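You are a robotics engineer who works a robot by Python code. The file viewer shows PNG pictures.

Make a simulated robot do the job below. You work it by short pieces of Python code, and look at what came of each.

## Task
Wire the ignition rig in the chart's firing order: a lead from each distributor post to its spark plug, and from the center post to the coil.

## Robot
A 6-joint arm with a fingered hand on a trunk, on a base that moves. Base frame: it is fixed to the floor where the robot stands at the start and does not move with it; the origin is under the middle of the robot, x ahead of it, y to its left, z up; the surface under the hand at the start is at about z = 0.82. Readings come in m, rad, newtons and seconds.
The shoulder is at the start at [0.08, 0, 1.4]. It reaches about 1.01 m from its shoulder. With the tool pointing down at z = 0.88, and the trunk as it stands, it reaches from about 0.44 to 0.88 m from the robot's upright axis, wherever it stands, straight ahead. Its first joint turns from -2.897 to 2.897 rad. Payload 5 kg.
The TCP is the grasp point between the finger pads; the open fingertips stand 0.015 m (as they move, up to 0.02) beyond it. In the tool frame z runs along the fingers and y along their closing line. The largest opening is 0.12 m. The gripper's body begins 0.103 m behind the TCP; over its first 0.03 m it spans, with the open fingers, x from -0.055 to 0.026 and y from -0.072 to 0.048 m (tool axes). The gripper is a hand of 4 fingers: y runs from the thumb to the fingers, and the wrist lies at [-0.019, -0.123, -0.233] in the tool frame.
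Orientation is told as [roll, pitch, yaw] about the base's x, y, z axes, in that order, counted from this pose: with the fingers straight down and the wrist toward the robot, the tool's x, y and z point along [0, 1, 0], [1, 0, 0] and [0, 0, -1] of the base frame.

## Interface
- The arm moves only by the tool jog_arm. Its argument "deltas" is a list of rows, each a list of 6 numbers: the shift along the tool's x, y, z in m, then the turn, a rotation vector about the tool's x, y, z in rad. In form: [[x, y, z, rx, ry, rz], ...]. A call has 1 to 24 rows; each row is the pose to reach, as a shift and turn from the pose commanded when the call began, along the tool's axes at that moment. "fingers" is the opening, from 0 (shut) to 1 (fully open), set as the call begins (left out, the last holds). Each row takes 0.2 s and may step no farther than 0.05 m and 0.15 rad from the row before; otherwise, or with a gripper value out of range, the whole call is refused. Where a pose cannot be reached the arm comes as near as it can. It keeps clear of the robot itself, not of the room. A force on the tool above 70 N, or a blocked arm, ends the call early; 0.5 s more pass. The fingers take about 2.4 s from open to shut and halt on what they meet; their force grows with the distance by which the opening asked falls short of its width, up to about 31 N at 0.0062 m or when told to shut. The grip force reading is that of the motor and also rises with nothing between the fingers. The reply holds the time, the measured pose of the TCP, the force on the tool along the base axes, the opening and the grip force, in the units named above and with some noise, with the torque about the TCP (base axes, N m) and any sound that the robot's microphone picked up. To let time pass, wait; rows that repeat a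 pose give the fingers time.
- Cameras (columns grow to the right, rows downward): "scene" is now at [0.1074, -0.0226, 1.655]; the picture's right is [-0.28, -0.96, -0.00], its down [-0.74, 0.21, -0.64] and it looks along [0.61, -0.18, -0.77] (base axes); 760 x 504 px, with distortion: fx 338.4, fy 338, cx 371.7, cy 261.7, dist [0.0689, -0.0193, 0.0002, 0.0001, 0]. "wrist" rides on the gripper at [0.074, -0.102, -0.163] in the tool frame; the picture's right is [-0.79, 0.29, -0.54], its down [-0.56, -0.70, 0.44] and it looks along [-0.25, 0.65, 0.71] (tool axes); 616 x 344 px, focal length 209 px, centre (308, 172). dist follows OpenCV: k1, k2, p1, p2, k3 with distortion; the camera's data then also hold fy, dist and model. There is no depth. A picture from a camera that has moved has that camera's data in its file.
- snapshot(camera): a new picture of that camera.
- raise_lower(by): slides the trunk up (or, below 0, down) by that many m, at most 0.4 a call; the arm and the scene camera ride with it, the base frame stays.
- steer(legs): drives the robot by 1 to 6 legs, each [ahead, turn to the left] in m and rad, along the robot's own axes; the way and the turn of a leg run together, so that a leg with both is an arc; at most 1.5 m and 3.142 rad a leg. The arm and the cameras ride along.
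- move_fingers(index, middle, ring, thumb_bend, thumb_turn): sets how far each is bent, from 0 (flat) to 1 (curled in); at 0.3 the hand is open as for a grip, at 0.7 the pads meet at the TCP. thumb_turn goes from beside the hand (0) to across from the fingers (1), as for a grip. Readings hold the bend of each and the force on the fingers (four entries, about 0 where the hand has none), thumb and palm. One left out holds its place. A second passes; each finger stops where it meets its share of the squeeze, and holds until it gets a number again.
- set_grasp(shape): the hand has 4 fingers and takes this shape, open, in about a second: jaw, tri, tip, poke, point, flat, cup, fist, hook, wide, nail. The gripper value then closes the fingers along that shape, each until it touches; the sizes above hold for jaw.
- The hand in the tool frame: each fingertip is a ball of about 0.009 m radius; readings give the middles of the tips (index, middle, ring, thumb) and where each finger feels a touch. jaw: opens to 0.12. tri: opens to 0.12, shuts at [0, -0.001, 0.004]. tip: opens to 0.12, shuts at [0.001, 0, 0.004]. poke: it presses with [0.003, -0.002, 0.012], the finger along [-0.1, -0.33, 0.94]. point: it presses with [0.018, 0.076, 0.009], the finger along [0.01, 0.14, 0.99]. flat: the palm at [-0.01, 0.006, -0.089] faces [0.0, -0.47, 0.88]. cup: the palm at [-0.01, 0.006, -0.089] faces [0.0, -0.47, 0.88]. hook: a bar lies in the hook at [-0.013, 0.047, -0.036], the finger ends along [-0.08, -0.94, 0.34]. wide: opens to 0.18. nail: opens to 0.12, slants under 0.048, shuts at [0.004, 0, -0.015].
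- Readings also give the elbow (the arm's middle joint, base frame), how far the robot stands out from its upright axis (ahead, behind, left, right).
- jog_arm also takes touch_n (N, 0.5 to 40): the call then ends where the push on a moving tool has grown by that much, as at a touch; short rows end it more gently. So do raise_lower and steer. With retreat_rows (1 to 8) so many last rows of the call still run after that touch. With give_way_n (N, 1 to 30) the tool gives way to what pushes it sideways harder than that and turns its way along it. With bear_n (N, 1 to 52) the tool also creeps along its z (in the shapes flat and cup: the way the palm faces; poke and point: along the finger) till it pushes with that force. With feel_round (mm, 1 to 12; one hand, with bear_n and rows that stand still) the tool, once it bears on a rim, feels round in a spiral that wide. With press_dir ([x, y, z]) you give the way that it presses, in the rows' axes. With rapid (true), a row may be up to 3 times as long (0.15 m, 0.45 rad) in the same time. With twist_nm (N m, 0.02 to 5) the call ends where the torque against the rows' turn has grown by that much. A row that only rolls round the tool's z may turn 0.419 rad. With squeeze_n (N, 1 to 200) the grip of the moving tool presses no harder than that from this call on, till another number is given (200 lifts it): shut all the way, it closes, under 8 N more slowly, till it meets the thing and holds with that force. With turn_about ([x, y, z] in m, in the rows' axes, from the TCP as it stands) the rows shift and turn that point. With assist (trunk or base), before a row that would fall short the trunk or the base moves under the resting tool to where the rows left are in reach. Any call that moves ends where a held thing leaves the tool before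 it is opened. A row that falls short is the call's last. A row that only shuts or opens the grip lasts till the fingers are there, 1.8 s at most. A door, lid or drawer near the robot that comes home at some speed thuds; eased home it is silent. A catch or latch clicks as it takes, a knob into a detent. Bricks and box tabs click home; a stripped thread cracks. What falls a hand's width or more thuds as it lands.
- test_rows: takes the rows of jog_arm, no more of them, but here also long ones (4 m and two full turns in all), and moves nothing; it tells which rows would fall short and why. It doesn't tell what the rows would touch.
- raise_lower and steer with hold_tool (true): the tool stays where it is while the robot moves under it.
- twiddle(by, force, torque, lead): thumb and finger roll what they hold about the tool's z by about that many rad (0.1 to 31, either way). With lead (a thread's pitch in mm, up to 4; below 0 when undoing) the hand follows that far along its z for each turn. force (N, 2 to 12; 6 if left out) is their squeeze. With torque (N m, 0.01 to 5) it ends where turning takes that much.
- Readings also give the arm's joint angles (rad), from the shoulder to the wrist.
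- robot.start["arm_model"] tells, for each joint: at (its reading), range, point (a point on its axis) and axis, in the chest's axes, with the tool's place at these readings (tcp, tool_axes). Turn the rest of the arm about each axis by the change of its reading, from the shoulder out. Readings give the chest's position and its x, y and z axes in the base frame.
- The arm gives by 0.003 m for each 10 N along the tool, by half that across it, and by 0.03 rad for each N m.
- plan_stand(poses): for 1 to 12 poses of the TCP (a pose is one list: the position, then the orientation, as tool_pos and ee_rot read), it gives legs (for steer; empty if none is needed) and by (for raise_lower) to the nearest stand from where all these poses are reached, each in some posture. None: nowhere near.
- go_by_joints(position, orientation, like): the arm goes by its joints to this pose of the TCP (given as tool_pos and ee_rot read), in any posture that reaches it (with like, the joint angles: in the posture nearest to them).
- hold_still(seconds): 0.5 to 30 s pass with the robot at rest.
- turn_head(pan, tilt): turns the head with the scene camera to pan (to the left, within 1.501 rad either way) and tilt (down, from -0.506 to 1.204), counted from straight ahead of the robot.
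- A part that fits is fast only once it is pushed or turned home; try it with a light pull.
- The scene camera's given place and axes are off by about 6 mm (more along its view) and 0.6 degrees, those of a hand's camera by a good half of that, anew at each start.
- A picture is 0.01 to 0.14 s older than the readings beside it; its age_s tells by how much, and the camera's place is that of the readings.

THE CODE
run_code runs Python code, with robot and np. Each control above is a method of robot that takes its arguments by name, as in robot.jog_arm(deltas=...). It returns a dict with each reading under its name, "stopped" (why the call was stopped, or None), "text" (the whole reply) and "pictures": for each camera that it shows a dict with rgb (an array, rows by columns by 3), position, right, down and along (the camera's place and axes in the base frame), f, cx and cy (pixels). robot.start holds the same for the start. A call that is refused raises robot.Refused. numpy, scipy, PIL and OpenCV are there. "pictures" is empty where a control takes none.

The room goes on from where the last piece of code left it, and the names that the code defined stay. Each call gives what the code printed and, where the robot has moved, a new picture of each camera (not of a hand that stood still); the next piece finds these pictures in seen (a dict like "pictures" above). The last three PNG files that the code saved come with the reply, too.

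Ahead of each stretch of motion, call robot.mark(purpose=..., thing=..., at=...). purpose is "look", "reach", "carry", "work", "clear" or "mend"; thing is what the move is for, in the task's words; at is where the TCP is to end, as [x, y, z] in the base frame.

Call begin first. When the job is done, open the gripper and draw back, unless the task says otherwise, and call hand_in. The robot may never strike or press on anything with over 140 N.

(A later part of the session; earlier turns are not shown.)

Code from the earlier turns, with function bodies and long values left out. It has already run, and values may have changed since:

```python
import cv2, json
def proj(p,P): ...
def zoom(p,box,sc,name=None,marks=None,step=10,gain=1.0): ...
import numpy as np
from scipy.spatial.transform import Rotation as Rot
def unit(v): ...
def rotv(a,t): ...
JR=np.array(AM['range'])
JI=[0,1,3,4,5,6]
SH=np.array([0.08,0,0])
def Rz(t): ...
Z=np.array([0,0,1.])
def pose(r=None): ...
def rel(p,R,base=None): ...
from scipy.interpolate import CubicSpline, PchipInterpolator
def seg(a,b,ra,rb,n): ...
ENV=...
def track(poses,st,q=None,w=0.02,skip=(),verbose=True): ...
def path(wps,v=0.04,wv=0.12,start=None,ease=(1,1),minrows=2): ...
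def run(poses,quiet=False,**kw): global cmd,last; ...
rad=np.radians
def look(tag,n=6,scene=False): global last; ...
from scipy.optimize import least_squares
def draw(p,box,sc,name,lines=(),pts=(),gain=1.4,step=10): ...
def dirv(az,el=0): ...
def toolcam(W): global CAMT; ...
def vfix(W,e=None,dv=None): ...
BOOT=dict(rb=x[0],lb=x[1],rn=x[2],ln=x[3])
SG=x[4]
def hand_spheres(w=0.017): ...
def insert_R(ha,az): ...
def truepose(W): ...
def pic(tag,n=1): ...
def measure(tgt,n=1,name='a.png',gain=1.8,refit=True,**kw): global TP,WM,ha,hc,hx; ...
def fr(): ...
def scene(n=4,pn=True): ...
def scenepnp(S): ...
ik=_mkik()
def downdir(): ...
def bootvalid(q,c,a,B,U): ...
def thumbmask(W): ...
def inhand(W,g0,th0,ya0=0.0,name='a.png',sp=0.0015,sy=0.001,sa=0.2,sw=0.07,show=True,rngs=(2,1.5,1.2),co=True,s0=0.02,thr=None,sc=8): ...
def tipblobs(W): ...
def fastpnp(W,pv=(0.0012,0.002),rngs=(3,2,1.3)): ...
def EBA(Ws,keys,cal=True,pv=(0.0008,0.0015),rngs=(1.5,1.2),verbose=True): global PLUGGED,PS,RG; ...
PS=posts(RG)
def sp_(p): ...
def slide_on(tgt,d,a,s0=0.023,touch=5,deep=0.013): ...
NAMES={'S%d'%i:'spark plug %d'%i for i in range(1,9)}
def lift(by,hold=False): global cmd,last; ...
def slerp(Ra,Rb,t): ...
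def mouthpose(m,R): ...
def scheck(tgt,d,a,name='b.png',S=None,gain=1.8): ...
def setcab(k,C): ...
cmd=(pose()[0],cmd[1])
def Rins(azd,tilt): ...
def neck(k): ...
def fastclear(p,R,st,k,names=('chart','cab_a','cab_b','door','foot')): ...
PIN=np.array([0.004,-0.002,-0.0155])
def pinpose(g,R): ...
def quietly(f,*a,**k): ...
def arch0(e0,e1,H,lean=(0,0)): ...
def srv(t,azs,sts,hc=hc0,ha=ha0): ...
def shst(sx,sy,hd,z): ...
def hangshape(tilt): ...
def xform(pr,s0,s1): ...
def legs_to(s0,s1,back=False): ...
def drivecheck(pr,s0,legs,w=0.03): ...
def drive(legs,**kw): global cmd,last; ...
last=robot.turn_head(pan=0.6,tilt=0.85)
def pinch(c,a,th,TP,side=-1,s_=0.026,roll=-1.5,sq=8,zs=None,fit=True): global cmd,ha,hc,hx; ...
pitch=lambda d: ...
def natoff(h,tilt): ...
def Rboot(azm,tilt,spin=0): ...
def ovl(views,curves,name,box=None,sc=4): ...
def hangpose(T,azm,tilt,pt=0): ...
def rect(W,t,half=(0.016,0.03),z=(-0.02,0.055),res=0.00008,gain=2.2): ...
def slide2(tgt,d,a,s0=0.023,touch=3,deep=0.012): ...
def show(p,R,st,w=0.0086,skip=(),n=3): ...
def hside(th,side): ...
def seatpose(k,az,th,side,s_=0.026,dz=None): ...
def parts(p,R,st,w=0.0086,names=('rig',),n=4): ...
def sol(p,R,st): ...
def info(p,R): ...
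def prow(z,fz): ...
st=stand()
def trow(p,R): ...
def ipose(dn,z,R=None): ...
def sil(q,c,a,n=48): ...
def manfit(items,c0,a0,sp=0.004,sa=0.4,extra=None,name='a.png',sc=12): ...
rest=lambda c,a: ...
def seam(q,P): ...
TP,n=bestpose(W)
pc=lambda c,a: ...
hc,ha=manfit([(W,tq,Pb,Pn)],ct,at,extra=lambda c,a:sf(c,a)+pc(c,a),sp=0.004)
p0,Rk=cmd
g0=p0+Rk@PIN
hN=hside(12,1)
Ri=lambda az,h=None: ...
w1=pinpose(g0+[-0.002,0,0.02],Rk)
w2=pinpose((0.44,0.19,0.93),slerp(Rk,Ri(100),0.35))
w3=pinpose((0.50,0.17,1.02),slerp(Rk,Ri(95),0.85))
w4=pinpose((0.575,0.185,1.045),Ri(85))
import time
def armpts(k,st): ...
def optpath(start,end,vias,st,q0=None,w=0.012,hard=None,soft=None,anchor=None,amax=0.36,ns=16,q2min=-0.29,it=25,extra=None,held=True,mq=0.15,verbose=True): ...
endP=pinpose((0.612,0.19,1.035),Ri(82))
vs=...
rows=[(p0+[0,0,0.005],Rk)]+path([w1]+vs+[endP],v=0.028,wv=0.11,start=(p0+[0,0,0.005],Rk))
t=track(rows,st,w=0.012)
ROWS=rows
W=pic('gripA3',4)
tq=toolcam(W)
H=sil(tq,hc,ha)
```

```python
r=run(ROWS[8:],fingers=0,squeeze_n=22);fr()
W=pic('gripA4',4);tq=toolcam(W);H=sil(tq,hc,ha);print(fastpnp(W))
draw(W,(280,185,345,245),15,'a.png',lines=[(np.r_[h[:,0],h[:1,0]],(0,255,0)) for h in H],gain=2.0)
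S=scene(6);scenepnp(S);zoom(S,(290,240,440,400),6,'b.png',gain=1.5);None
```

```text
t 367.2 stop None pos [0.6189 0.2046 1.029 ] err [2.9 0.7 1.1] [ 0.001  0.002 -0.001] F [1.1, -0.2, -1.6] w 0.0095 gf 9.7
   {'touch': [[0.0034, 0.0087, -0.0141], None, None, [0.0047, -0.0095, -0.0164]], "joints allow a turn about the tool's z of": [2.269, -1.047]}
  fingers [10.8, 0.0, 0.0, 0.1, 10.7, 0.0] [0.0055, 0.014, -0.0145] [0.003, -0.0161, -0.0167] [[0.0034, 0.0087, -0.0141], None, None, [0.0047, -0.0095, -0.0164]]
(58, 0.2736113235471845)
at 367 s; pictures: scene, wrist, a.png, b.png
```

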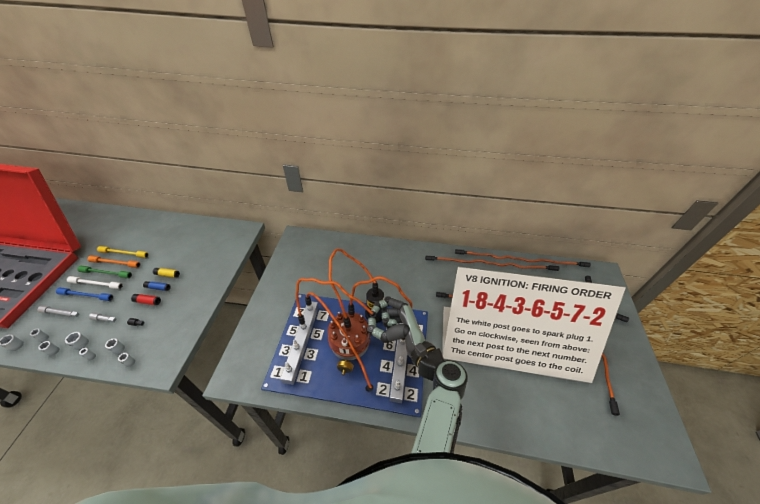

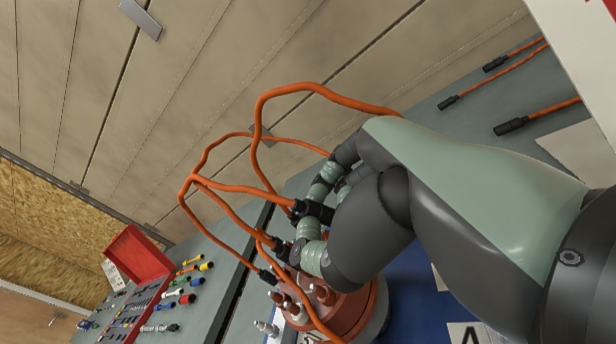

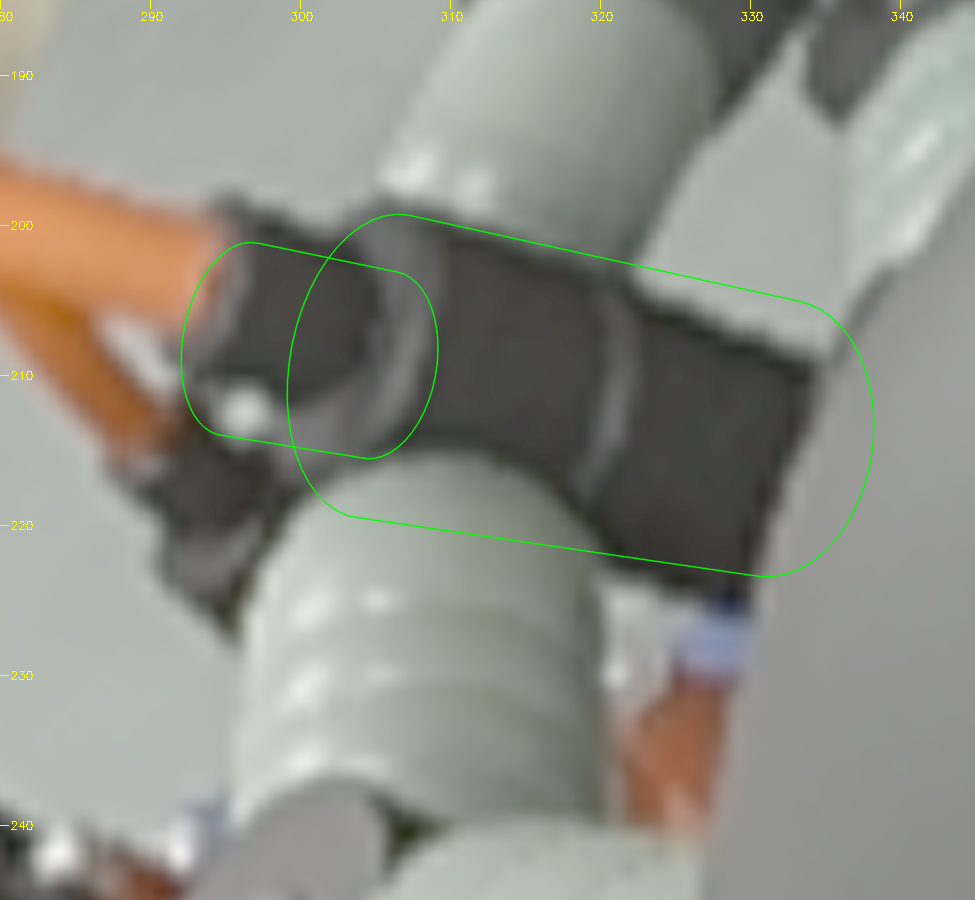

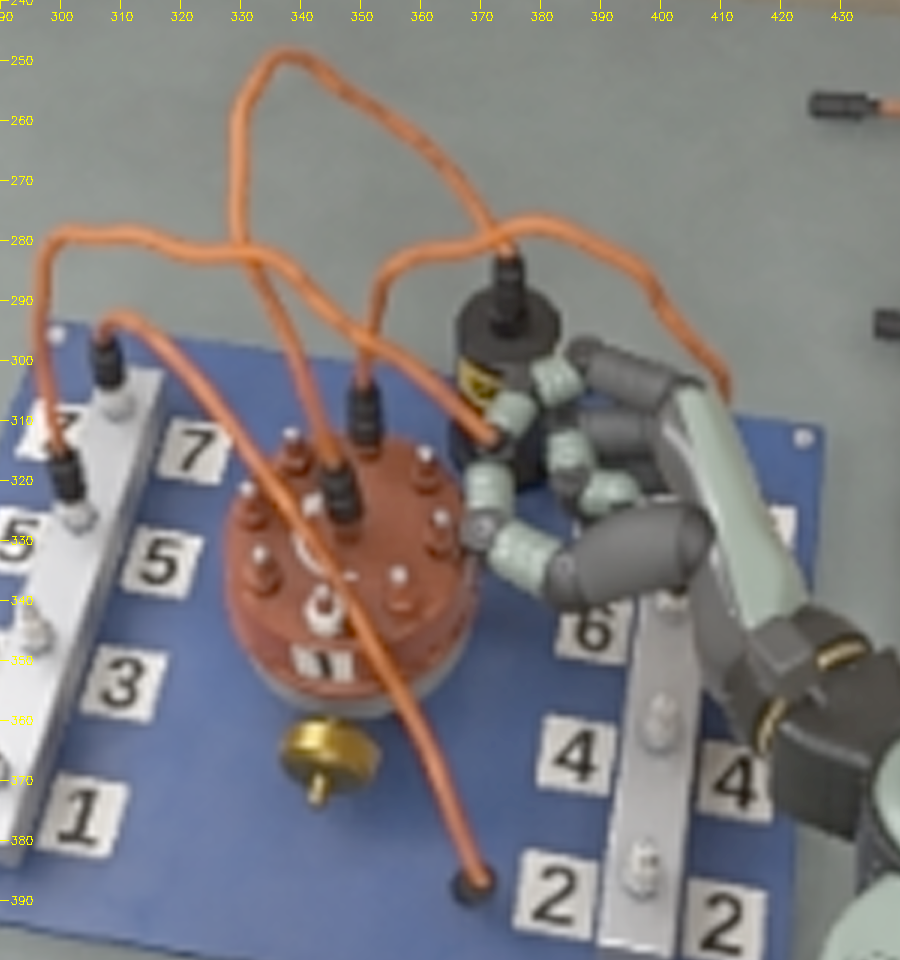

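```python
from scipy.ndimage import map_coordinates,gaussian_filter
def bcurves(q,c,a):
    """returns dict name -> 3D points of visible curves"""
    B=BOOT;v=q['position']-(c-a*0.025);e1=unit(v-a*(v@a));e2=np.cross(a,e1);out={}
    def arc(s_,r_,t): t=np.radians(t)[:,None];return c-a*s_+r_*(np.cos(t)*e1+np.sin(t)*e2)
    dist=np.linalg.norm(v-a*(v@a))
    for nm,sg in(('L',1),('R',-1)):
        tb=np.arccos(B['rb']/dist);out['body'+nm]=np.array([c-a*s_+B['rb']*(np.cos(tb)*e1+sg*np.sin(tb)*e2) for s_ in np.linspace(0.002,0.030,18)])
        tb=np.arccos(B['rn']/dist);out['neck'+nm]=np.array([c-a*s_+B['rn']*(np.cos(tb)*e1+sg*np.sin(tb)*e2) for s_ in np.linspace(0.037,0.0415,4)])
    out['shoulder']=arc(B['lb'],B['rb'],np.linspace(-60,60,11));out['nbase']=arc(B['lb'],B['rn'],np.linspace(-70,70,9));out['ntop']=arc(B['lb']+B['ln'],B['rn'],np.linspace(-55,55,7))
    out['seam']=arc(SG,B['rb'],np.linspace(-60,60,11));out['mouth']=arc(0,B['rb'],np.linspace(-75,75,11))
    return out
def edgefit(W,q,c0,a0,use,mask=None,sp=0.003,sa=0.3,extra=None,rngs=(1.6,1.2,1.0),name='a.png',mins=6,bias=0.0):
    G=W['rgb'].astype(float).mean(2);G=255*(G/255)**0.8
    c,a=np.array(c0),unit(a0);u=unit(np.cross(a,[0.3,0.2,0.93]));v=np.cross(a,u);a_0=a.copy()
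    def fn(x): a=unit(a_0+x[3]*u+x[4]*v);return x[:3]+a*0.025,a
    x0=np.r_[c-a*0.025,0,0];x=x0.copy()
    for rg in rngs:
        C=bcurves(q,*fn(x));obs={}
        for k in use:
            U=proj(q,C[k]);T=np.gradient(U,axis=0);Nn=np.c_[T[:,1],-T[:,0]];Nn/=np.linalg.norm(Nn,axis=1)[:,None]
            if k[:4] in('body','neck'):
                cen=proj(q,fn(x)[0]-fn(x)[1]*0.025);Nn*=np.sign(((U-cen)*Nn).sum(1))[:,None]
            else:
                dn=proj(q,fn(x)[0])-proj(q,fn(x)[0]-fn(x)[1]*0.03);Nn*=np.sign(Nn@dn)[:,None]
            ts=np.arange(-rg-0.5,rg+0.51,0.1);P=U[:,None]+ts[None,:,None]*Nn[:,None]
            I=map_coordinates(G,[P[...,1],P[...,0]],order=3,mode='nearest')
            if k=='seam': sc_=np.abs(I[:,5:-5]*2-I[:,:-10]-I[:,10:])*2
            else:
                dI=I[:,10:]-I[:,:-10];sc_={'shoulder':np.abs(dI),'nbase':np.abs(dI),'ntop':np.abs(dI)}.get(k,dI)
            j=sc_.argmax(1);ok=(j>0)&(j<sc_.shape[1]-1)&(sc_.max(1)>(mins/2 if k in('seam','shoulder','nbase','ntop') else mins))
            E=U+ts[5:-5][j][:,None]*Nn
            if mask is not None: ok&=~mask(U)
            obs[k]=(E,Nn,ok)
        def res(x):
            c,a=fn(x);C=bcurves(q,c,a)
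            r=[((((proj(q,C[k])-E)*Nn).sum(1)+(bias if k[:4] in('body','neck') else 0))/0.25)[ok] for k,(E,Nn,ok) in obs.items()]
            return np.concatenate(r+[(x-x0)/np.r_[[sp]*3,[sa]*2],np.array(extra(c,a) if extra else [])])
        o=least_squares(res,x,x_scale=[.001]*3+[.04]*2,loss='cauchy',f_scale=1.5);x=o.x
    c,a=fn(x);sd=np.sqrt(np.diag(np.linalg.inv(o.jac.T@o.jac)));C=bcurves(q,c,a)
    print('mouth',np.round(c*1000,1),'axis',np.round(a,3),'sd',np.round(sd[:3]*1000,1),np.round(np.degrees(sd[3:]),1),{k:(int(ok.sum()),round(float(np.mean(((proj(q,C[k])-E)*Nn).sum(1)[ok])),2)) for k,(E,Nn,ok) in obs.items() if ok.any()})
    if name:
        m=proj(q,c-a*0.02);draw(W,(m[0]-33,m[1]-27,m[0]+33,m[1]+27),15,name,lines=[(proj(q,C[k]),(0,255,0)) for k in C],pts=[(E[ok],(255,0,0)) for E,Nn,ok in obs.values() if ok.any()],gain=2.0)
    return c,a
def thumbmask(U):
    return (np.hypot((U[:,0]-308.5)/13.8,(U[:,1]-227)/13.6)<1)|((U[:,1]>227)&(np.abs(U[:,0]-308.5)<13.8))|(U[:,0]>334.5-(U[:,1]-208)*0.33-1.2)
W=look('gripA5',10);print(fastpnp(W));tq=toolcam(W)
Pb=[(308,199.3),(313,201),(318,202.6),(324,205),(329,206.8),(333,208.4),(321,222.6),(325,223.6),(329,224.6)]
Pn=[(296,198.2),(301,199.8),(294,210.3)]
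sf=seam(tq,[(321.5,207),(321.3,212),(319,217.5)])
ft=np.array(last['fingertips']);mid=(ft[0]*10.5+ft[3]*9)/19.5;print(mid)
pc=lambda c,a:[((c-a*0.023)[1]-mid[1])/0.0007]
hc,ha=manfit([(W,tq,Pb,Pn)],hc,ha,extra=lambda c,a:sf(c,a)+pc(c,a),sp=0.004,name=None)
USE=('bodyL','bodyR','neckL','neckR','shoulder','nbase','ntop','seam')
hc,ha=edgefit(W,tq,hc,ha,USE,mask=thumbmask,extra=pc)
def gripinfo():
    s_=(hc-mid)@ha;print('s %.1f'%(s_*1000),'off',np.round((hc-ha*s_-mid)*1000,1),'theta %.1f yaw %.1f'%(np.degrees(np.arctan2(ha[2],abs(ha[0]))),np.degrees(np.arcsin(ha[1]))))
gripinfo()
```

```text
(66, 0.19249176137224966)
[ 0.0043  0.0001 -0.0155]
mouth [-0.0149  0.0089 -0.0102] az 158.5 el 12.2 sd [0.7 0.9 1.3] [0.6 1.6] rms px 0.56
mouth [-14.9   8.5 -10.6] axis [-0.914  0.349  0.208] sd [0.5 0.7 0.9] [0.4 1.2] {'bodyL': (3, -0.25), 'bodyR': (18, -0.06), 'neckL': (4, 0.35), 'neckR': (4, 0.32), 'shoulder': (2, 0.15), 'nbase': (7, -0.27), 'ntop': (4, -0.13), 'seam': (7, 0.13)}
s 21.5 off [0.5 0.9 0.5] theta 12.8 yaw 20.4
at 367 s; pictures: a.png
```

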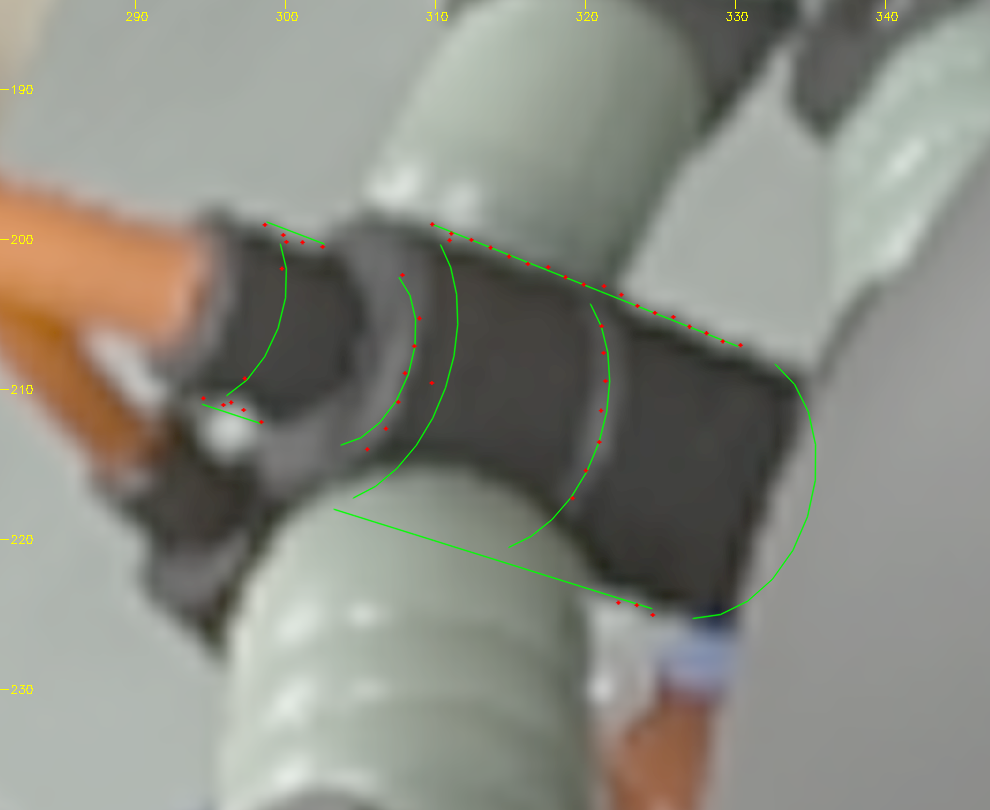

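```python
def arcs(q,D):
    def f(c,a):
        u=unit(np.cross(a,[0.3,0.2,0.93]));v=np.cross(a,u);t=np.linspace(0,2*np.pi,60,endpoint=False)[:,None];r=[]
        for k,P in D.items():
            s_,r_={'seam':(SG,BOOT['rb']),'shoulder':(BOOT['lb'],BOOT['rb']),'nbase':(BOOT['lb'],BOOT['rn']),'ntop':(BOOT['lb']+BOOT['ln'],BOOT['rn']),'mouth':(0,BOOT['rb'])}[k]
            U=cv2.convexHull(proj(q,c-a*s_+(np.cos(t)*u+np.sin(t)*v)*r_).astype(np.float32))
            r+=[cv2.pointPolygonTest(U,(float(p[0]),float(p[1])),True)/0.35 for p in P]
        return r
    return f
af=arcs(tq,{'seam':[(321.5,207),(321.3,212),(319.2,217)],'shoulder':[(309.3,203),(308.7,209),(306.3,213.5)],'nbase':[(305.2,205),(303.6,210)],'ntop':[(296.5,202),(295.3,206.5)]})
h0=unit(np.array([-0.95,0.25,-0.05]))
hc,ha=manfit([(W,tq,Pb,Pn)],mid+h0*0.023,h0,extra=lambda c,a:af(c,a)+pc(c,a),sp=0.004,name=None)
hc,ha=edgefit(W,tq,hc,ha,USE,mask=thumbmask,extra=pc,rngs=(1.2,1.0));gripinfo()
```

```text
mouth [-0.0203  0.006  -0.0174] az 171.6 el -10.8 sd [0.9 1.4 1.9] [1. 2.] rms px 0.83
mouth [-17.8   6.4 -15.6] axis [-0.974  0.223 -0.039] sd [0.7 0.8 1. ] [0.5 1.8] {'bodyL': (3, 0.13), 'bodyR': (16, -0.0), 'neckL': (4, 0.09), 'neckR': (4, 0.19), 'shoulder': (7, -0.1), 'nbase': (6, -0.11), 'ntop': (5, 0.13), 'seam': (7, 0.03)}
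s 23.0 off [0.2 1.1 0.8] theta -2.3 yaw 12.9
at 367 s; pictures: a.png
```

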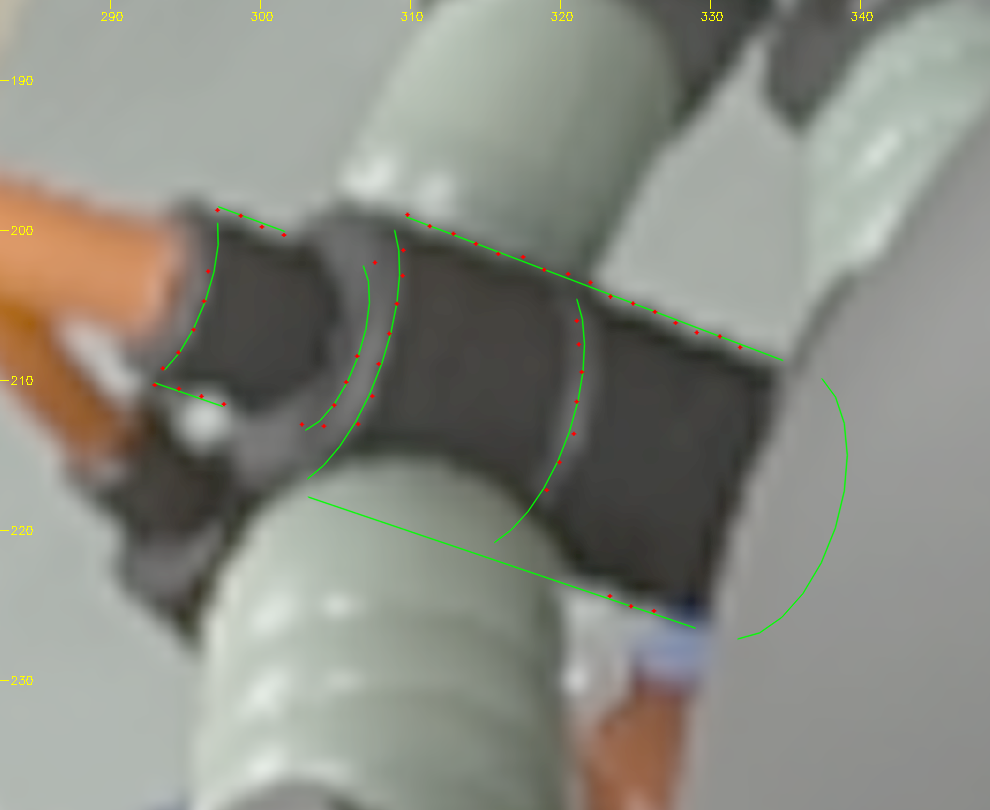

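```python
USE=('bodyL','bodyR','neckL','neckR','shoulder','ntop','seam')
hc,ha=edgefit(W,tq,hc,ha,USE,mask=thumbmask,extra=pc,rngs=(1.2,1.0),name=None);gripinfo()
def Rtilt(az,extra,h=None):
    R_=insert_R(ha if h is None else h,rad(az));ax=np.cross(Z,dirv(rad(az)));return rotv(ax,rad(extra))@R_
for az in(75,85,95):
    for ex in(0,8,15):
        R_=Rtilt(az,ex);p=PS['P5']-[0,0,0.006]-R_@hc
        print(az,ex,'entry',parts(p,R_,st,0.0095,names=('rig','cab_a','cab_b'),n=4))
    for ex in(15,25):
        R_=Rtilt(az,ex);p=PS['P5']+[0,0,0.023-0.015]-R_@mid
        print(az,ex,'seat ',parts(p,R_,st,0.0095,names=('rig','cab_a','cab_b'),n=4),sol(p,R_,st).split('|')[0])
```

```text
mouth [-17.3   6.  -16. ] axis [-0.972  0.232 -0.025] sd [0.6 0.6 0.9] [0.4 1.6] {'bodyL': (3, 0.18), 'bodyR': (16, 0.0), 'neckL': (4, 0.14), 'neckR': (4, 0.16), 'shoulder': (7, -0.08), 'ntop': (5, 0.11), 'seam': (7, 0.01)}
s 22.4 off [0.2 0.7 0.1] theta -1.5 yaw 13.4
75 0 entry [('rig:curl', -2), ('rig:itip', 9), ('rig:index', 11), ('rig:thumb', 12)]
75 8 entry [('rig:curl', 3), ('rig:thumb', 8), ('rig:itip', 9), ('rig:index', 11)]
75 15 entry [('rig:thumb', 5), ('rig:curl', 5), ('rig:itip', 9), ('cab_a:thumb', 10)]
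75 15 seat  [('rig:curl', 1), ('rig:itip', 2), ('rig:index', 6), ('rig:ttip', 6)] [-0.39 -0.01  1.4   1.28 -0.68  0.15] m0.26 
75 25 seat  [('rig:itip', 2), ('rig:index', 6), ('rig:ttip', 6), ('rig:thumb', 8)] [-0.42 -0.03  1.52  0.92 -0.7   0.4 ] m0.24 
85 0 entry [('rig:curl', 0), ('rig:itip', 9), ('rig:index', 11), ('rig:ttip', 14)]
85 8 entry [('rig:curl', 4), ('rig:itip', 9), ('rig:index', 11), ('rig:thumb', 13)]
85 15 entry [('rig:curl', 5), ('rig:itip', 9), ('rig:thumb', 10), ('rig:index', 11)]
85 15 seat  [('rig:itip', 2), ('rig:curl', 4), ('rig:index', 6), ('rig:ttip', 6)] [-0.32  0.08  1.29  1.31 -0.91  0.04] m0.35 
85 25 seat  [('rig:itip', 2), ('rig:index', 6), ('rig:ttip', 6), ('rig:thumb', 9)] [-0.36  0.05  1.43  1.04 -0.89  0.2 ] m0.32 
95 0 entry [('rig:curl', 0), ('rig:itip', 9), ('cab_b:palm', 10), ('rig:index', 11)]
95 8 entry [('rig:curl', 5), ('rig:itip', 9), ('rig:index', 11), ('cab_b:palm', 12)]
95 15 entry [('rig:curl', 5), ('rig:itip', 9), ('rig:index', 10), ('rig:ttip', 13)]
95 15 seat  [('rig:itip', 2), ('rig:index', 6), ('rig:curl', 6), ('rig:ttip', 6)] [-0.28  0.18  1.16  1.32 -1.1  -0.06] m0.45 
95 25 seat  [('rig:itip', 2), ('rig:index', 6), ('rig:ttip', 6), ('rig:thumb', 8)] [-0.31  0.15  1.31  1.1  -1.08  0.05] m0.42
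at 367 s; pictures: none, as the robot has not moved
```

```python
R5=Rtilt(85,9)
hv=mouthpose(PS['P5']+[0,0,0.007],R5)
rows=path([(hv[0]+[-0.008,-0.012,0.014],slerp(cmd[1],R5,0.8)),hv],v=0.014,wv=0.08)
t=track(rows,st,w=0.0095)
r=run(rows)
def meas2(tgt,n=6,name='a.png',refit=True,use=None):
    global hc,ha,TP,WM,mid
    W=look('m2'+tgt,n);WM=W;nn=fastpnp(W);TP=truepose(W);ft=np.array(last['fingertips']);mid=(ft[0]*10.5+ft[3]*9)/19.5
    if refit: hc,ha=edgefit(W,toolcam(W),hc,ha,use or USE,mask=thumbmask,extra=lambda c,a:[((c-a*0.023)[1]-mid[1])/0.0007],rngs=(1.5,1.2,1.0),name=name);gripinfo()
    m=TP[0]+TP[1]@hc;a=TP[1]@ha;d=m-PS[tgt];pr,Rr=pose()
    print('pnp',nn,'true-cmd',np.round((TP[0]-cmd[0])*1000,1),'true-read',np.round((TP[0]-pr)*1000,1),'| mouth-tip',np.round(d*1000,1),'axis',np.round(a,2),'tilt %.1f'%np.degrees(np.arccos(-a[2])))
    return d,a
d,a=meas2('P5')
q=vfix(WM);draw(WM,(230,170,420,344),5,'b.png',pts=[(proj(q,np.array(list(PS.values()))),(255,0,0)),(proj(q,PS['P5']+d),(0,255,255))],gain=1.6)
S=scheck('P5',d,a,name='c.png')
```

```text
rows 7 joint margin 0.29 (2, 1) max dq 0.07 end q [-0.32  0.07  0.    1.29  1.41 -0.93  0.03] 
 clear [(0.0132, 'rig', 'curl', 6), (0.0162, 'cab_b', 'palm', 1), (0.0174, 'cab_a', 'thumb', 6), (0.0536, 'cab_e', 'thumb', 6), (0.0914, 'cab_c', 'thumb', 6), (0.1246, 'board', 'palm', 6)]
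t 369.1 stop None pos [0.6441 0.2496 1.0067] err [1.  0.5 0.7] [-0.003  0.003  0.001] F [0.3, -0.8, -0.5] w 0.0104 gf 9.8
   {'touch': [[0.0041, 0.0086, -0.0152], None, None, [0.0048, -0.0093, -0.0161]], "joints allow a turn about the tool's z of": [2.269, -0.873]}
mouth [-17.7   5.7 -16.9] axis [-0.976  0.212 -0.05 ] sd [0.5 0.6 0.8] [0.4 1.4] {'bodyL': (2, 0.71), 'bodyR': (16, 0.01), 'neckL': (4, 0.04), 'neckR': (4, 0.22), 'shoulder': (7, -0.04), 'ntop': (7, 0.08), 'seam': (8, -0.07)}
s 22.7 off [ 0.1  0.5 -0.2] theta -2.9 yaw 12.2
pnp (64, 0.23881440725126718) true-cmd [ 1.1  1.  -0.6] true-read [ 0.1  0.6 -1.3] | mouth-tip [0.6 0.1 6.2] axis [-0.04 -0.18 -0.98] tilt 10.5
scene pnp (301, 0.14047959688707257)
at 369 s; pictures: scene, wrist, a.png, b.png, c.png
```

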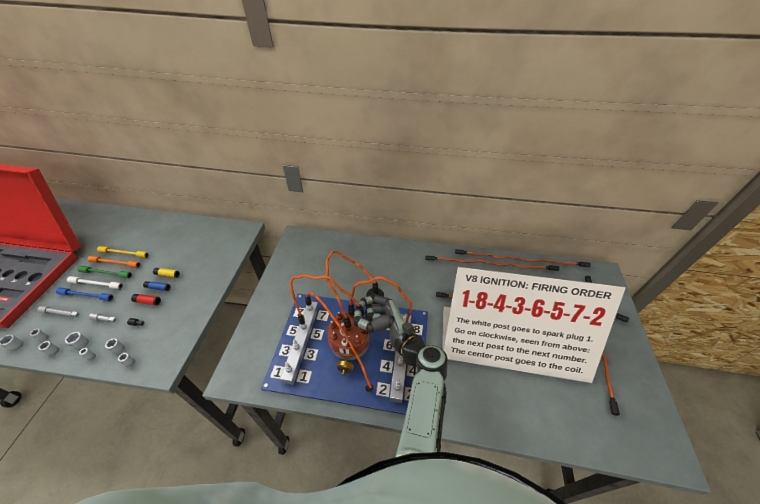

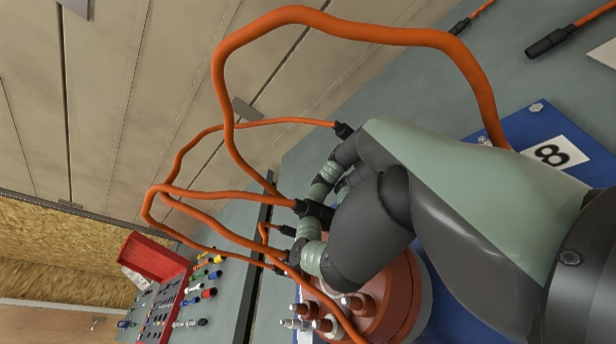

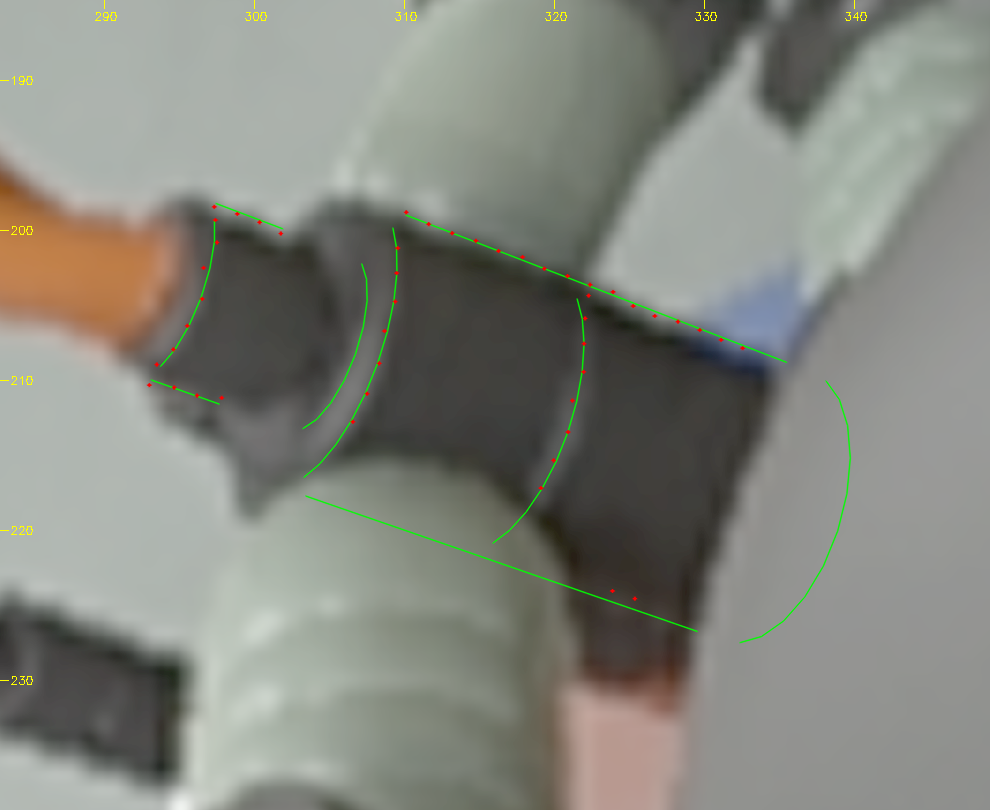

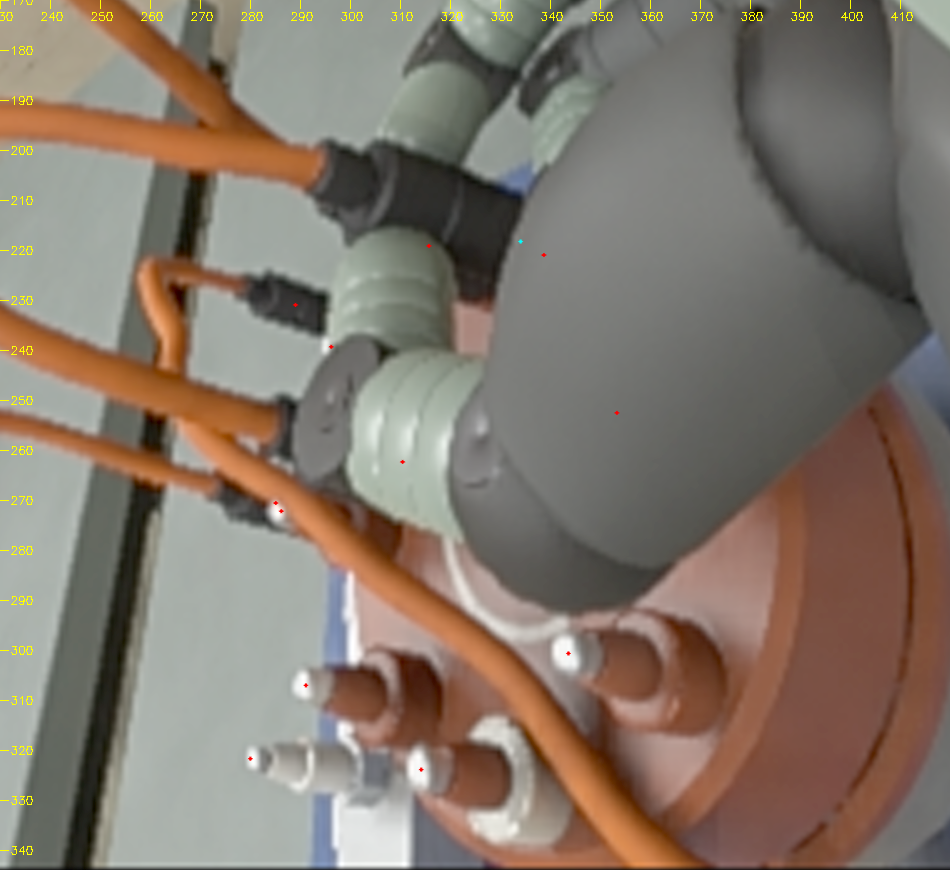

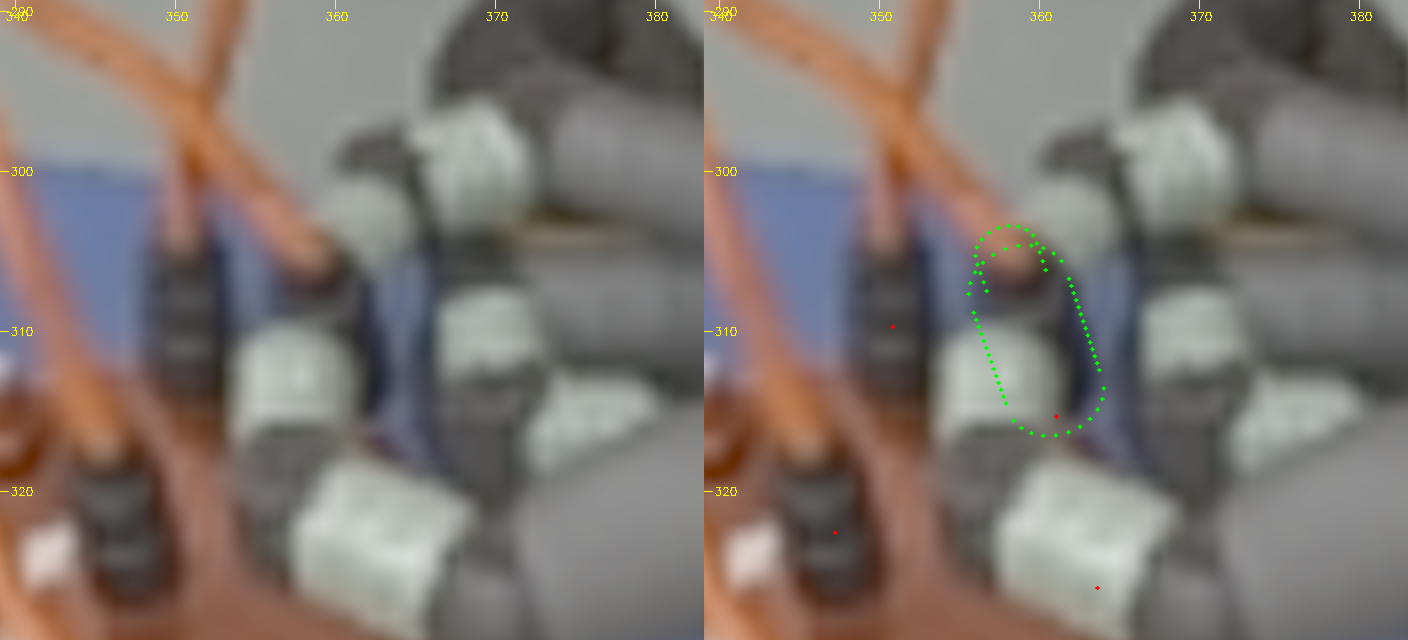

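```python
S=scene(12);scenepnp(S);q=vfix(S)
def edge_off(S,q,m,a,side,ss=(0.004,0.008,0.012,0.016,0.02,0.025),ch=2):
    v=q['position']-m;e1=unit(v-a*(v@a));e2=np.cross(a,e1);out=[]
    G=S['rgb'][...,ch].astype(float) if ch<3 else S['rgb'].astype(float).mean(2)
    for s_ in ss:
        c=m-a*s_;U=proj(q,np.array([c+e2*BOOT['rb'],c-e2*BOOT['rb']]));U=U[np.argsort(U[:,0])];u=U[1] if side>0 else U[0]
        n=unit(np.r_[u-U.mean(0),0])[:2];ts=np.arange(-2.2,2.21,0.05);P=u+ts[:,None]*n
        I=map_coordinates(G,[P[:,1],P[:,0]],order=3);dI=I[10:]-I[:-10];j=dI.argmax();out.append((round(ts[5:-5][j],2),int(dI[j])))
    return out
print('held R',edge_off(S,q,PS['P5']+d,a,1))
for k in('P4','C'):
    m=PS[k]-[0,0,0.015];print(k,'R',edge_off(S,q,m,-Z,1,ss=(0.012,0.016,0.02,0.025),ch=3),'L',edge_off(S,q,m,-Z,-1,ss=(0.012,0.016,0.02,0.025),ch=3))
print('mm/px',np.linalg.norm(PS['P5']-q['position'])/338*1000)
lw=PS['P5']+d-vfix(WM)['position'];print(unit(lw))
```

```text
held R [(np.float64(-0.2), 16), (np.float64(-0.0), 21), (np.float64(0.2), 21), (np.float64(0.15), 19), (np.float64(0.1), 23), (np.float64(0.4), 24)]
P4 R [(np.float64(-0.05), 14), (np.float64(-0.1), 15), (np.float64(-0.05), 18), (np.float64(-0.05), 19)] L [(np.float64(0.2), 17), (np.float64(0.1), 16), (np.float64(0.05), 17), (np.float64(-0.05), 16)]
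C R [(np.float64(0.05), 23), (np.float64(-0.0), 21), (np.float64(-0.4), 19), (np.float64(-0.55), 23)] L [(np.float64(0.65), 47), (np.float64(0.5), 50), (np.float64(0.45), 33), (np.float64(0.5), 11)]
mm/px 2.886487610596538
[ 0.4535  0.6005 -0.6586]
at 369 s; pictures: none, as the robot has not moved
```

```python
d=np.array([0.0008,0.0003,0.0062]);pb=cmd[0]-d
r=slide2('P5',d,a,s0=0.018,deep=0.011)
print((cmd[0]-pb)*1000);fr()
d2,a2=meas2('P5',4)
```

```text
t 371.4 stop stopped in row 7: the force on the tool changed by as much as was asked; the commanded pose now lies on the row's line, as far along as the tool got pos [0.6427 0.2462 0.991 ] err [0. 0. 0.] [-0.003  0.002 -0.002] F [0.6, 0.9, 1.0] w 0.0104 gf 17.0
   {'touch': [[0.0041, 0.0076, -0.0148], None, None, [0.0048, -0.0094, -0.0166]], "joints allow a turn about the tool's z of": [2.094, -0.698], 'stopped in row 7': "the force on the tool changed by as much as was asked; the commanded pose now lies on the row's line, as far along as the tool got"}
[ 0.4196 -2.646  -8.7749]
  fingers [15.1, 0.0, 0.1, 0.0, 14.3, 0.0] [0.0054, 0.0145, -0.0147] [0.003, -0.0161, -0.0167] [[0.0041, 0.0076, -0.0148], None, None, [0.0048, -0.0094, -0.0166]]
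mouth [-18.4   5.4 -13.7] axis [-0.984  0.166  0.064] sd [0.8 0.9 1.2] [0.6 1.6] {'bodyL': (3, 0.13), 'bodyR': (16, -0.0), 'neckL': (1, 0.25), 'neckR': (4, 0.1), 'shoulder': (9, -0.06), 'ntop': (6, 0.0), 'seam': (7, -0.01)}
s 23.3 off [0.2 1.2 0.4] theta 3.7 yaw 9.5
pnp (60, 0.24999690385858886) true-cmd [0.9 1.2 1.5] true-read [0.9 1.2 1.5] | mouth-tip [-0.2  0.5 -7.6] axis [-0.07 -0.06 -1.  ] tilt 5.5
at 371 s; pictures: scene, wrist, a.png
```

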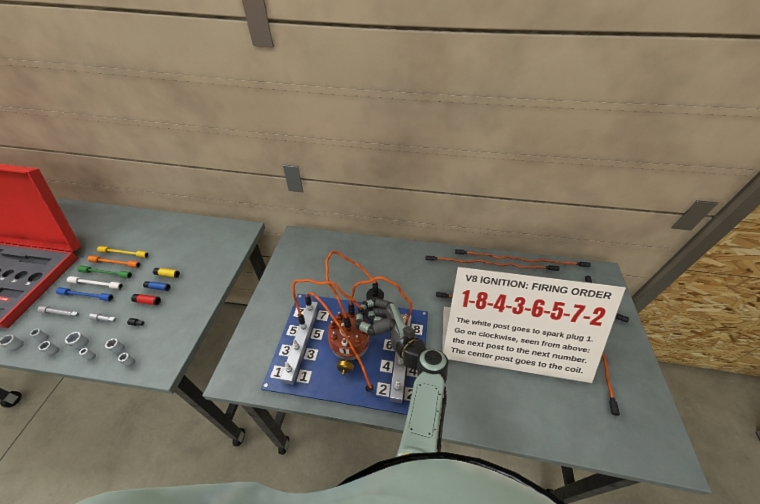

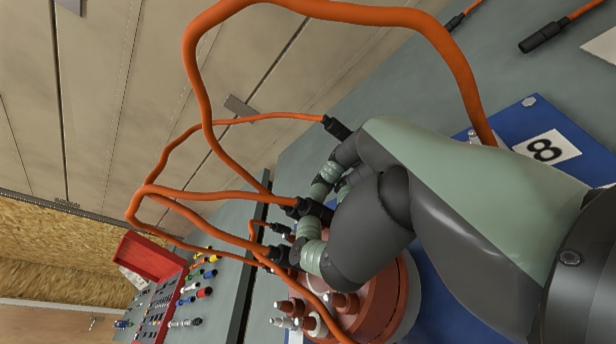

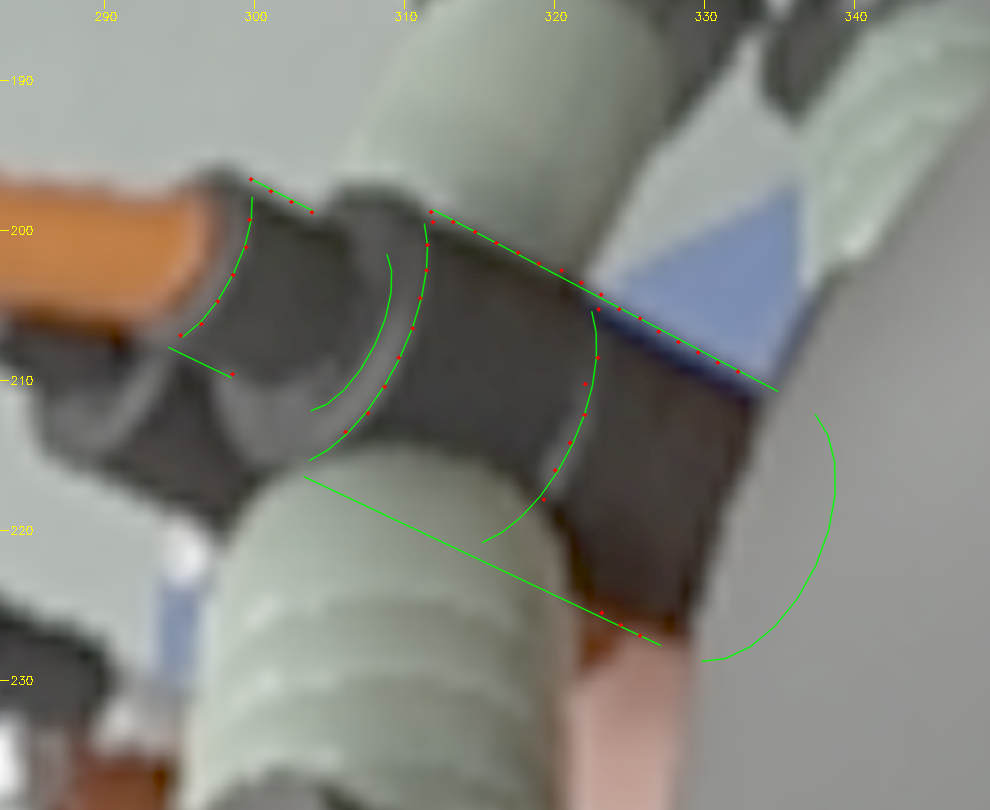

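```python
def push(tgt,sh,dtilt=0,depths=(0.002,0.005,0.008,0.011,0.014),touch=17,sq=20,PV=None):
    p0,Rk=cmd;PV=mid if PV is None else PV;g0=p0+Rk@PV;f=unit(Rk[:,2]*[1,1,0]);ax=np.cross(Z,f)
    def prow(z,fz):
        Rn=rotv(ax,rad(dtilt)*fz)@Rk;return (g0+np.array(sh)*fz-[0,0,z]-Rn@PV,Rn)
    rows=[prow(z,min(1,z/0.005)) for z in depths]
    robot.mark(purpose="work",thing="push the boot home on "+NAMES[tgt],at=list(map(float,rows[-1][0])))
    r=run(rows,touch_n=touch,squeeze_n=sq);fr();h=[l for l in r['text'].split('\n') if 'heard' in l];print('HEARD',h);return r
r=push('P5',[-0.0025,-0.0018,0],9)
d2,a2=meas2('P5',3)
```

```text
t 372.7 stop None pos [0.6414 0.2433 0.9823] err [1.3 0.  7.6] [ 0.003 -0.008  0.   ] F [3.0, 1.0, 13.9] w 0.0096 gf 19.7
   {'touch': [[0.0053, 0.0079, -0.0144], None, None, [0.0054, -0.0093, -0.0174]], "joints allow a turn about the tool's z of": [2.269, -0.873]}
  fingers [18.8, 0.0, 0.0, 0.0, 15.6, 0.1] [0.0071, 0.0129, -0.0155] [0.0044, -0.0153, -0.0171] [[0.0053, 0.0079, -0.0144], None, None, [0.0054, -0.0093, -0.0174]]
HEARD []
mouth [-14.2   5.5 -11.1] axis [-0.933  0.248  0.261] sd [0.6 0.6 0.9] [0.6 1.5] {'bodyL': (1, -0.17), 'bodyR': (10, -0.14), 'neckL': (1, -0.03), 'shoulder': (7, 0.05), 'ntop': (4, 0.16), 'seam': (5, 0.01)}
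s 21.4 off [-0.1  0.3 -0.5] theta 15.6 yaw 14.3
pnp (75, 0.2516453087752666) true-cmd [2.1 1.3 4.7] true-read [ 0.8  1.2 -2.9] | mouth-tip [ -0.3  -1.3 -14.9] axis [ 0.03 -0.02 -1.  ] tilt 2.1
at 373 s; pictures: scene, wrist, a.png
```

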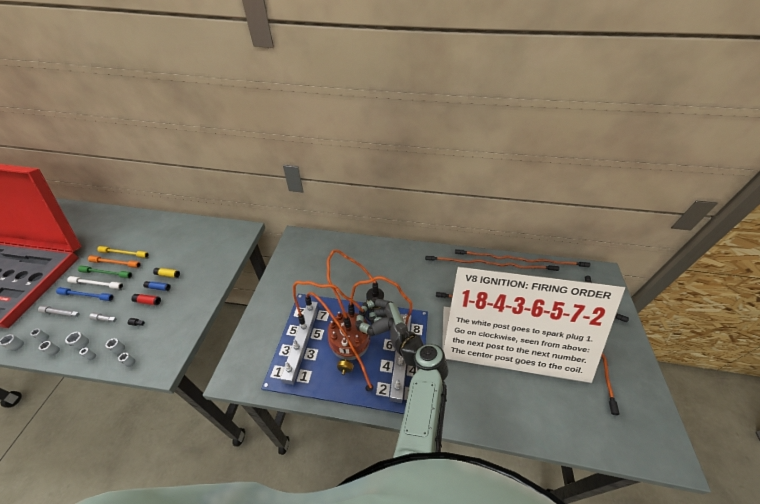

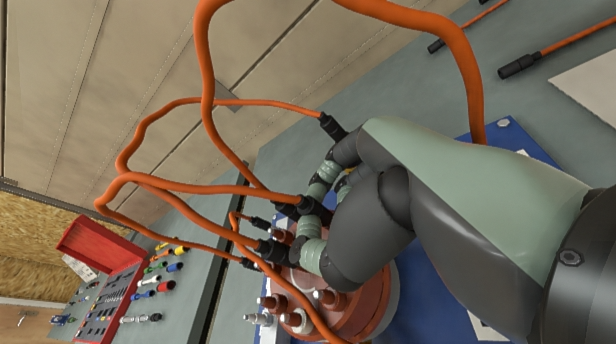

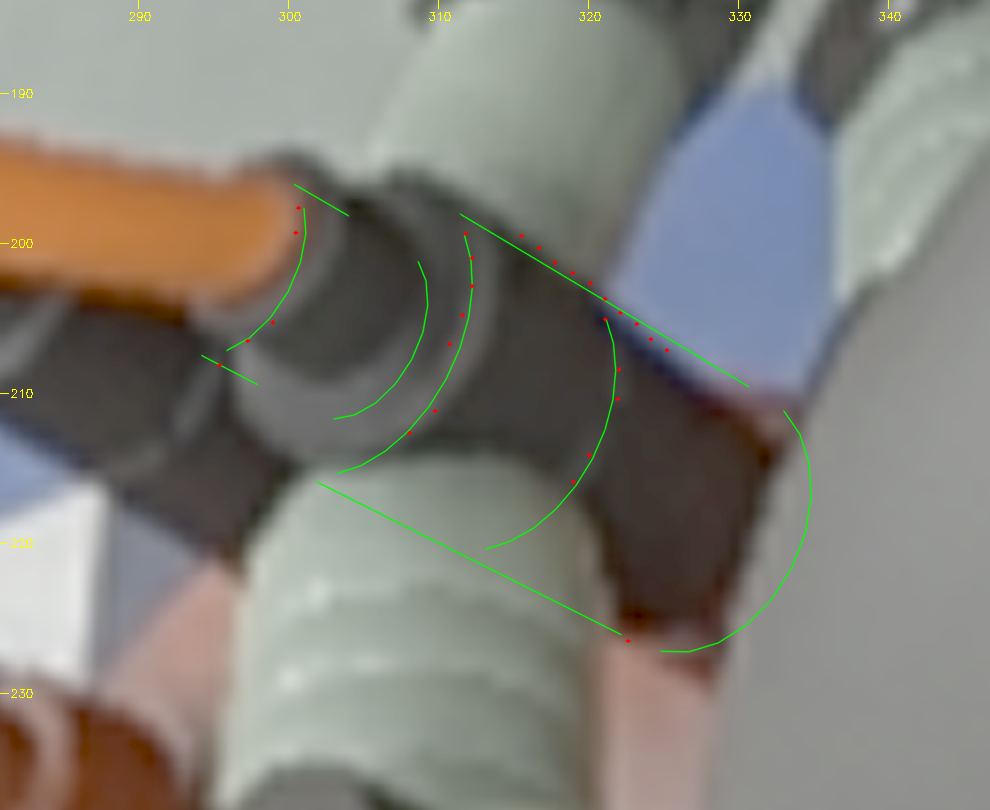

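```python
W=look('p5b',8);print(fastpnp(W));tq=toolcam(W);TP=truepose(W)
af=arcs(tq,{'seam':[(323,208),(322.5,212),(320.3,216)],'shoulder':[(313.8,201),(313,207),(309.5,212.5)],'ntop':[(303.5,199),(301.5,204.3)]})
Pb=[(311,196.3),(316,199.7),(321,203.8),(326,208.3)];Pn=[(302.5,195)]
hc,ha=manfit([(W,tq,Pb,Pn)],hc,ha,extra=lambda c,a:af(c,a)+pc(c,a),sp=0.004,name=None)
d2,a2=meas2('P5',6)
S=scheck('P5',d2,a2,name='c.png')
```

```text
(75, 0.2546913982139919)
mouth [-0.0145  0.0047 -0.0101] az 167.1 el 19.3 sd [0.6 0.7 0.9] [1.1 1.4] rms px 0.33
mouth [-12.    5.3  -9.1] axis [-0.887  0.243  0.392] sd [0.5 0.6 0.8] [0.4 0.7] {'bodyR': (18, -0.03), 'neckL': (2, -0.01), 'neckR': (4, 0.1), 'shoulder': (7, -0.03), 'ntop': (6, 0.03), 'seam': (5, 0.04)}
s 20.0 off [-0.2  0.6 -0.7] theta 23.9 yaw 14.0
pnp (76, 0.23411562460981813) true-cmd [2.1 1.3 4.7] true-read [ 0.8  1.2 -2.9] | mouth-tip [  0.2   1.2 -13.4] axis [ 0.05  0.12 -0.99] tilt 7.3
scene pnp (301, 0.13619714569182445)
at 373 s; pictures: a.png, c.png
```

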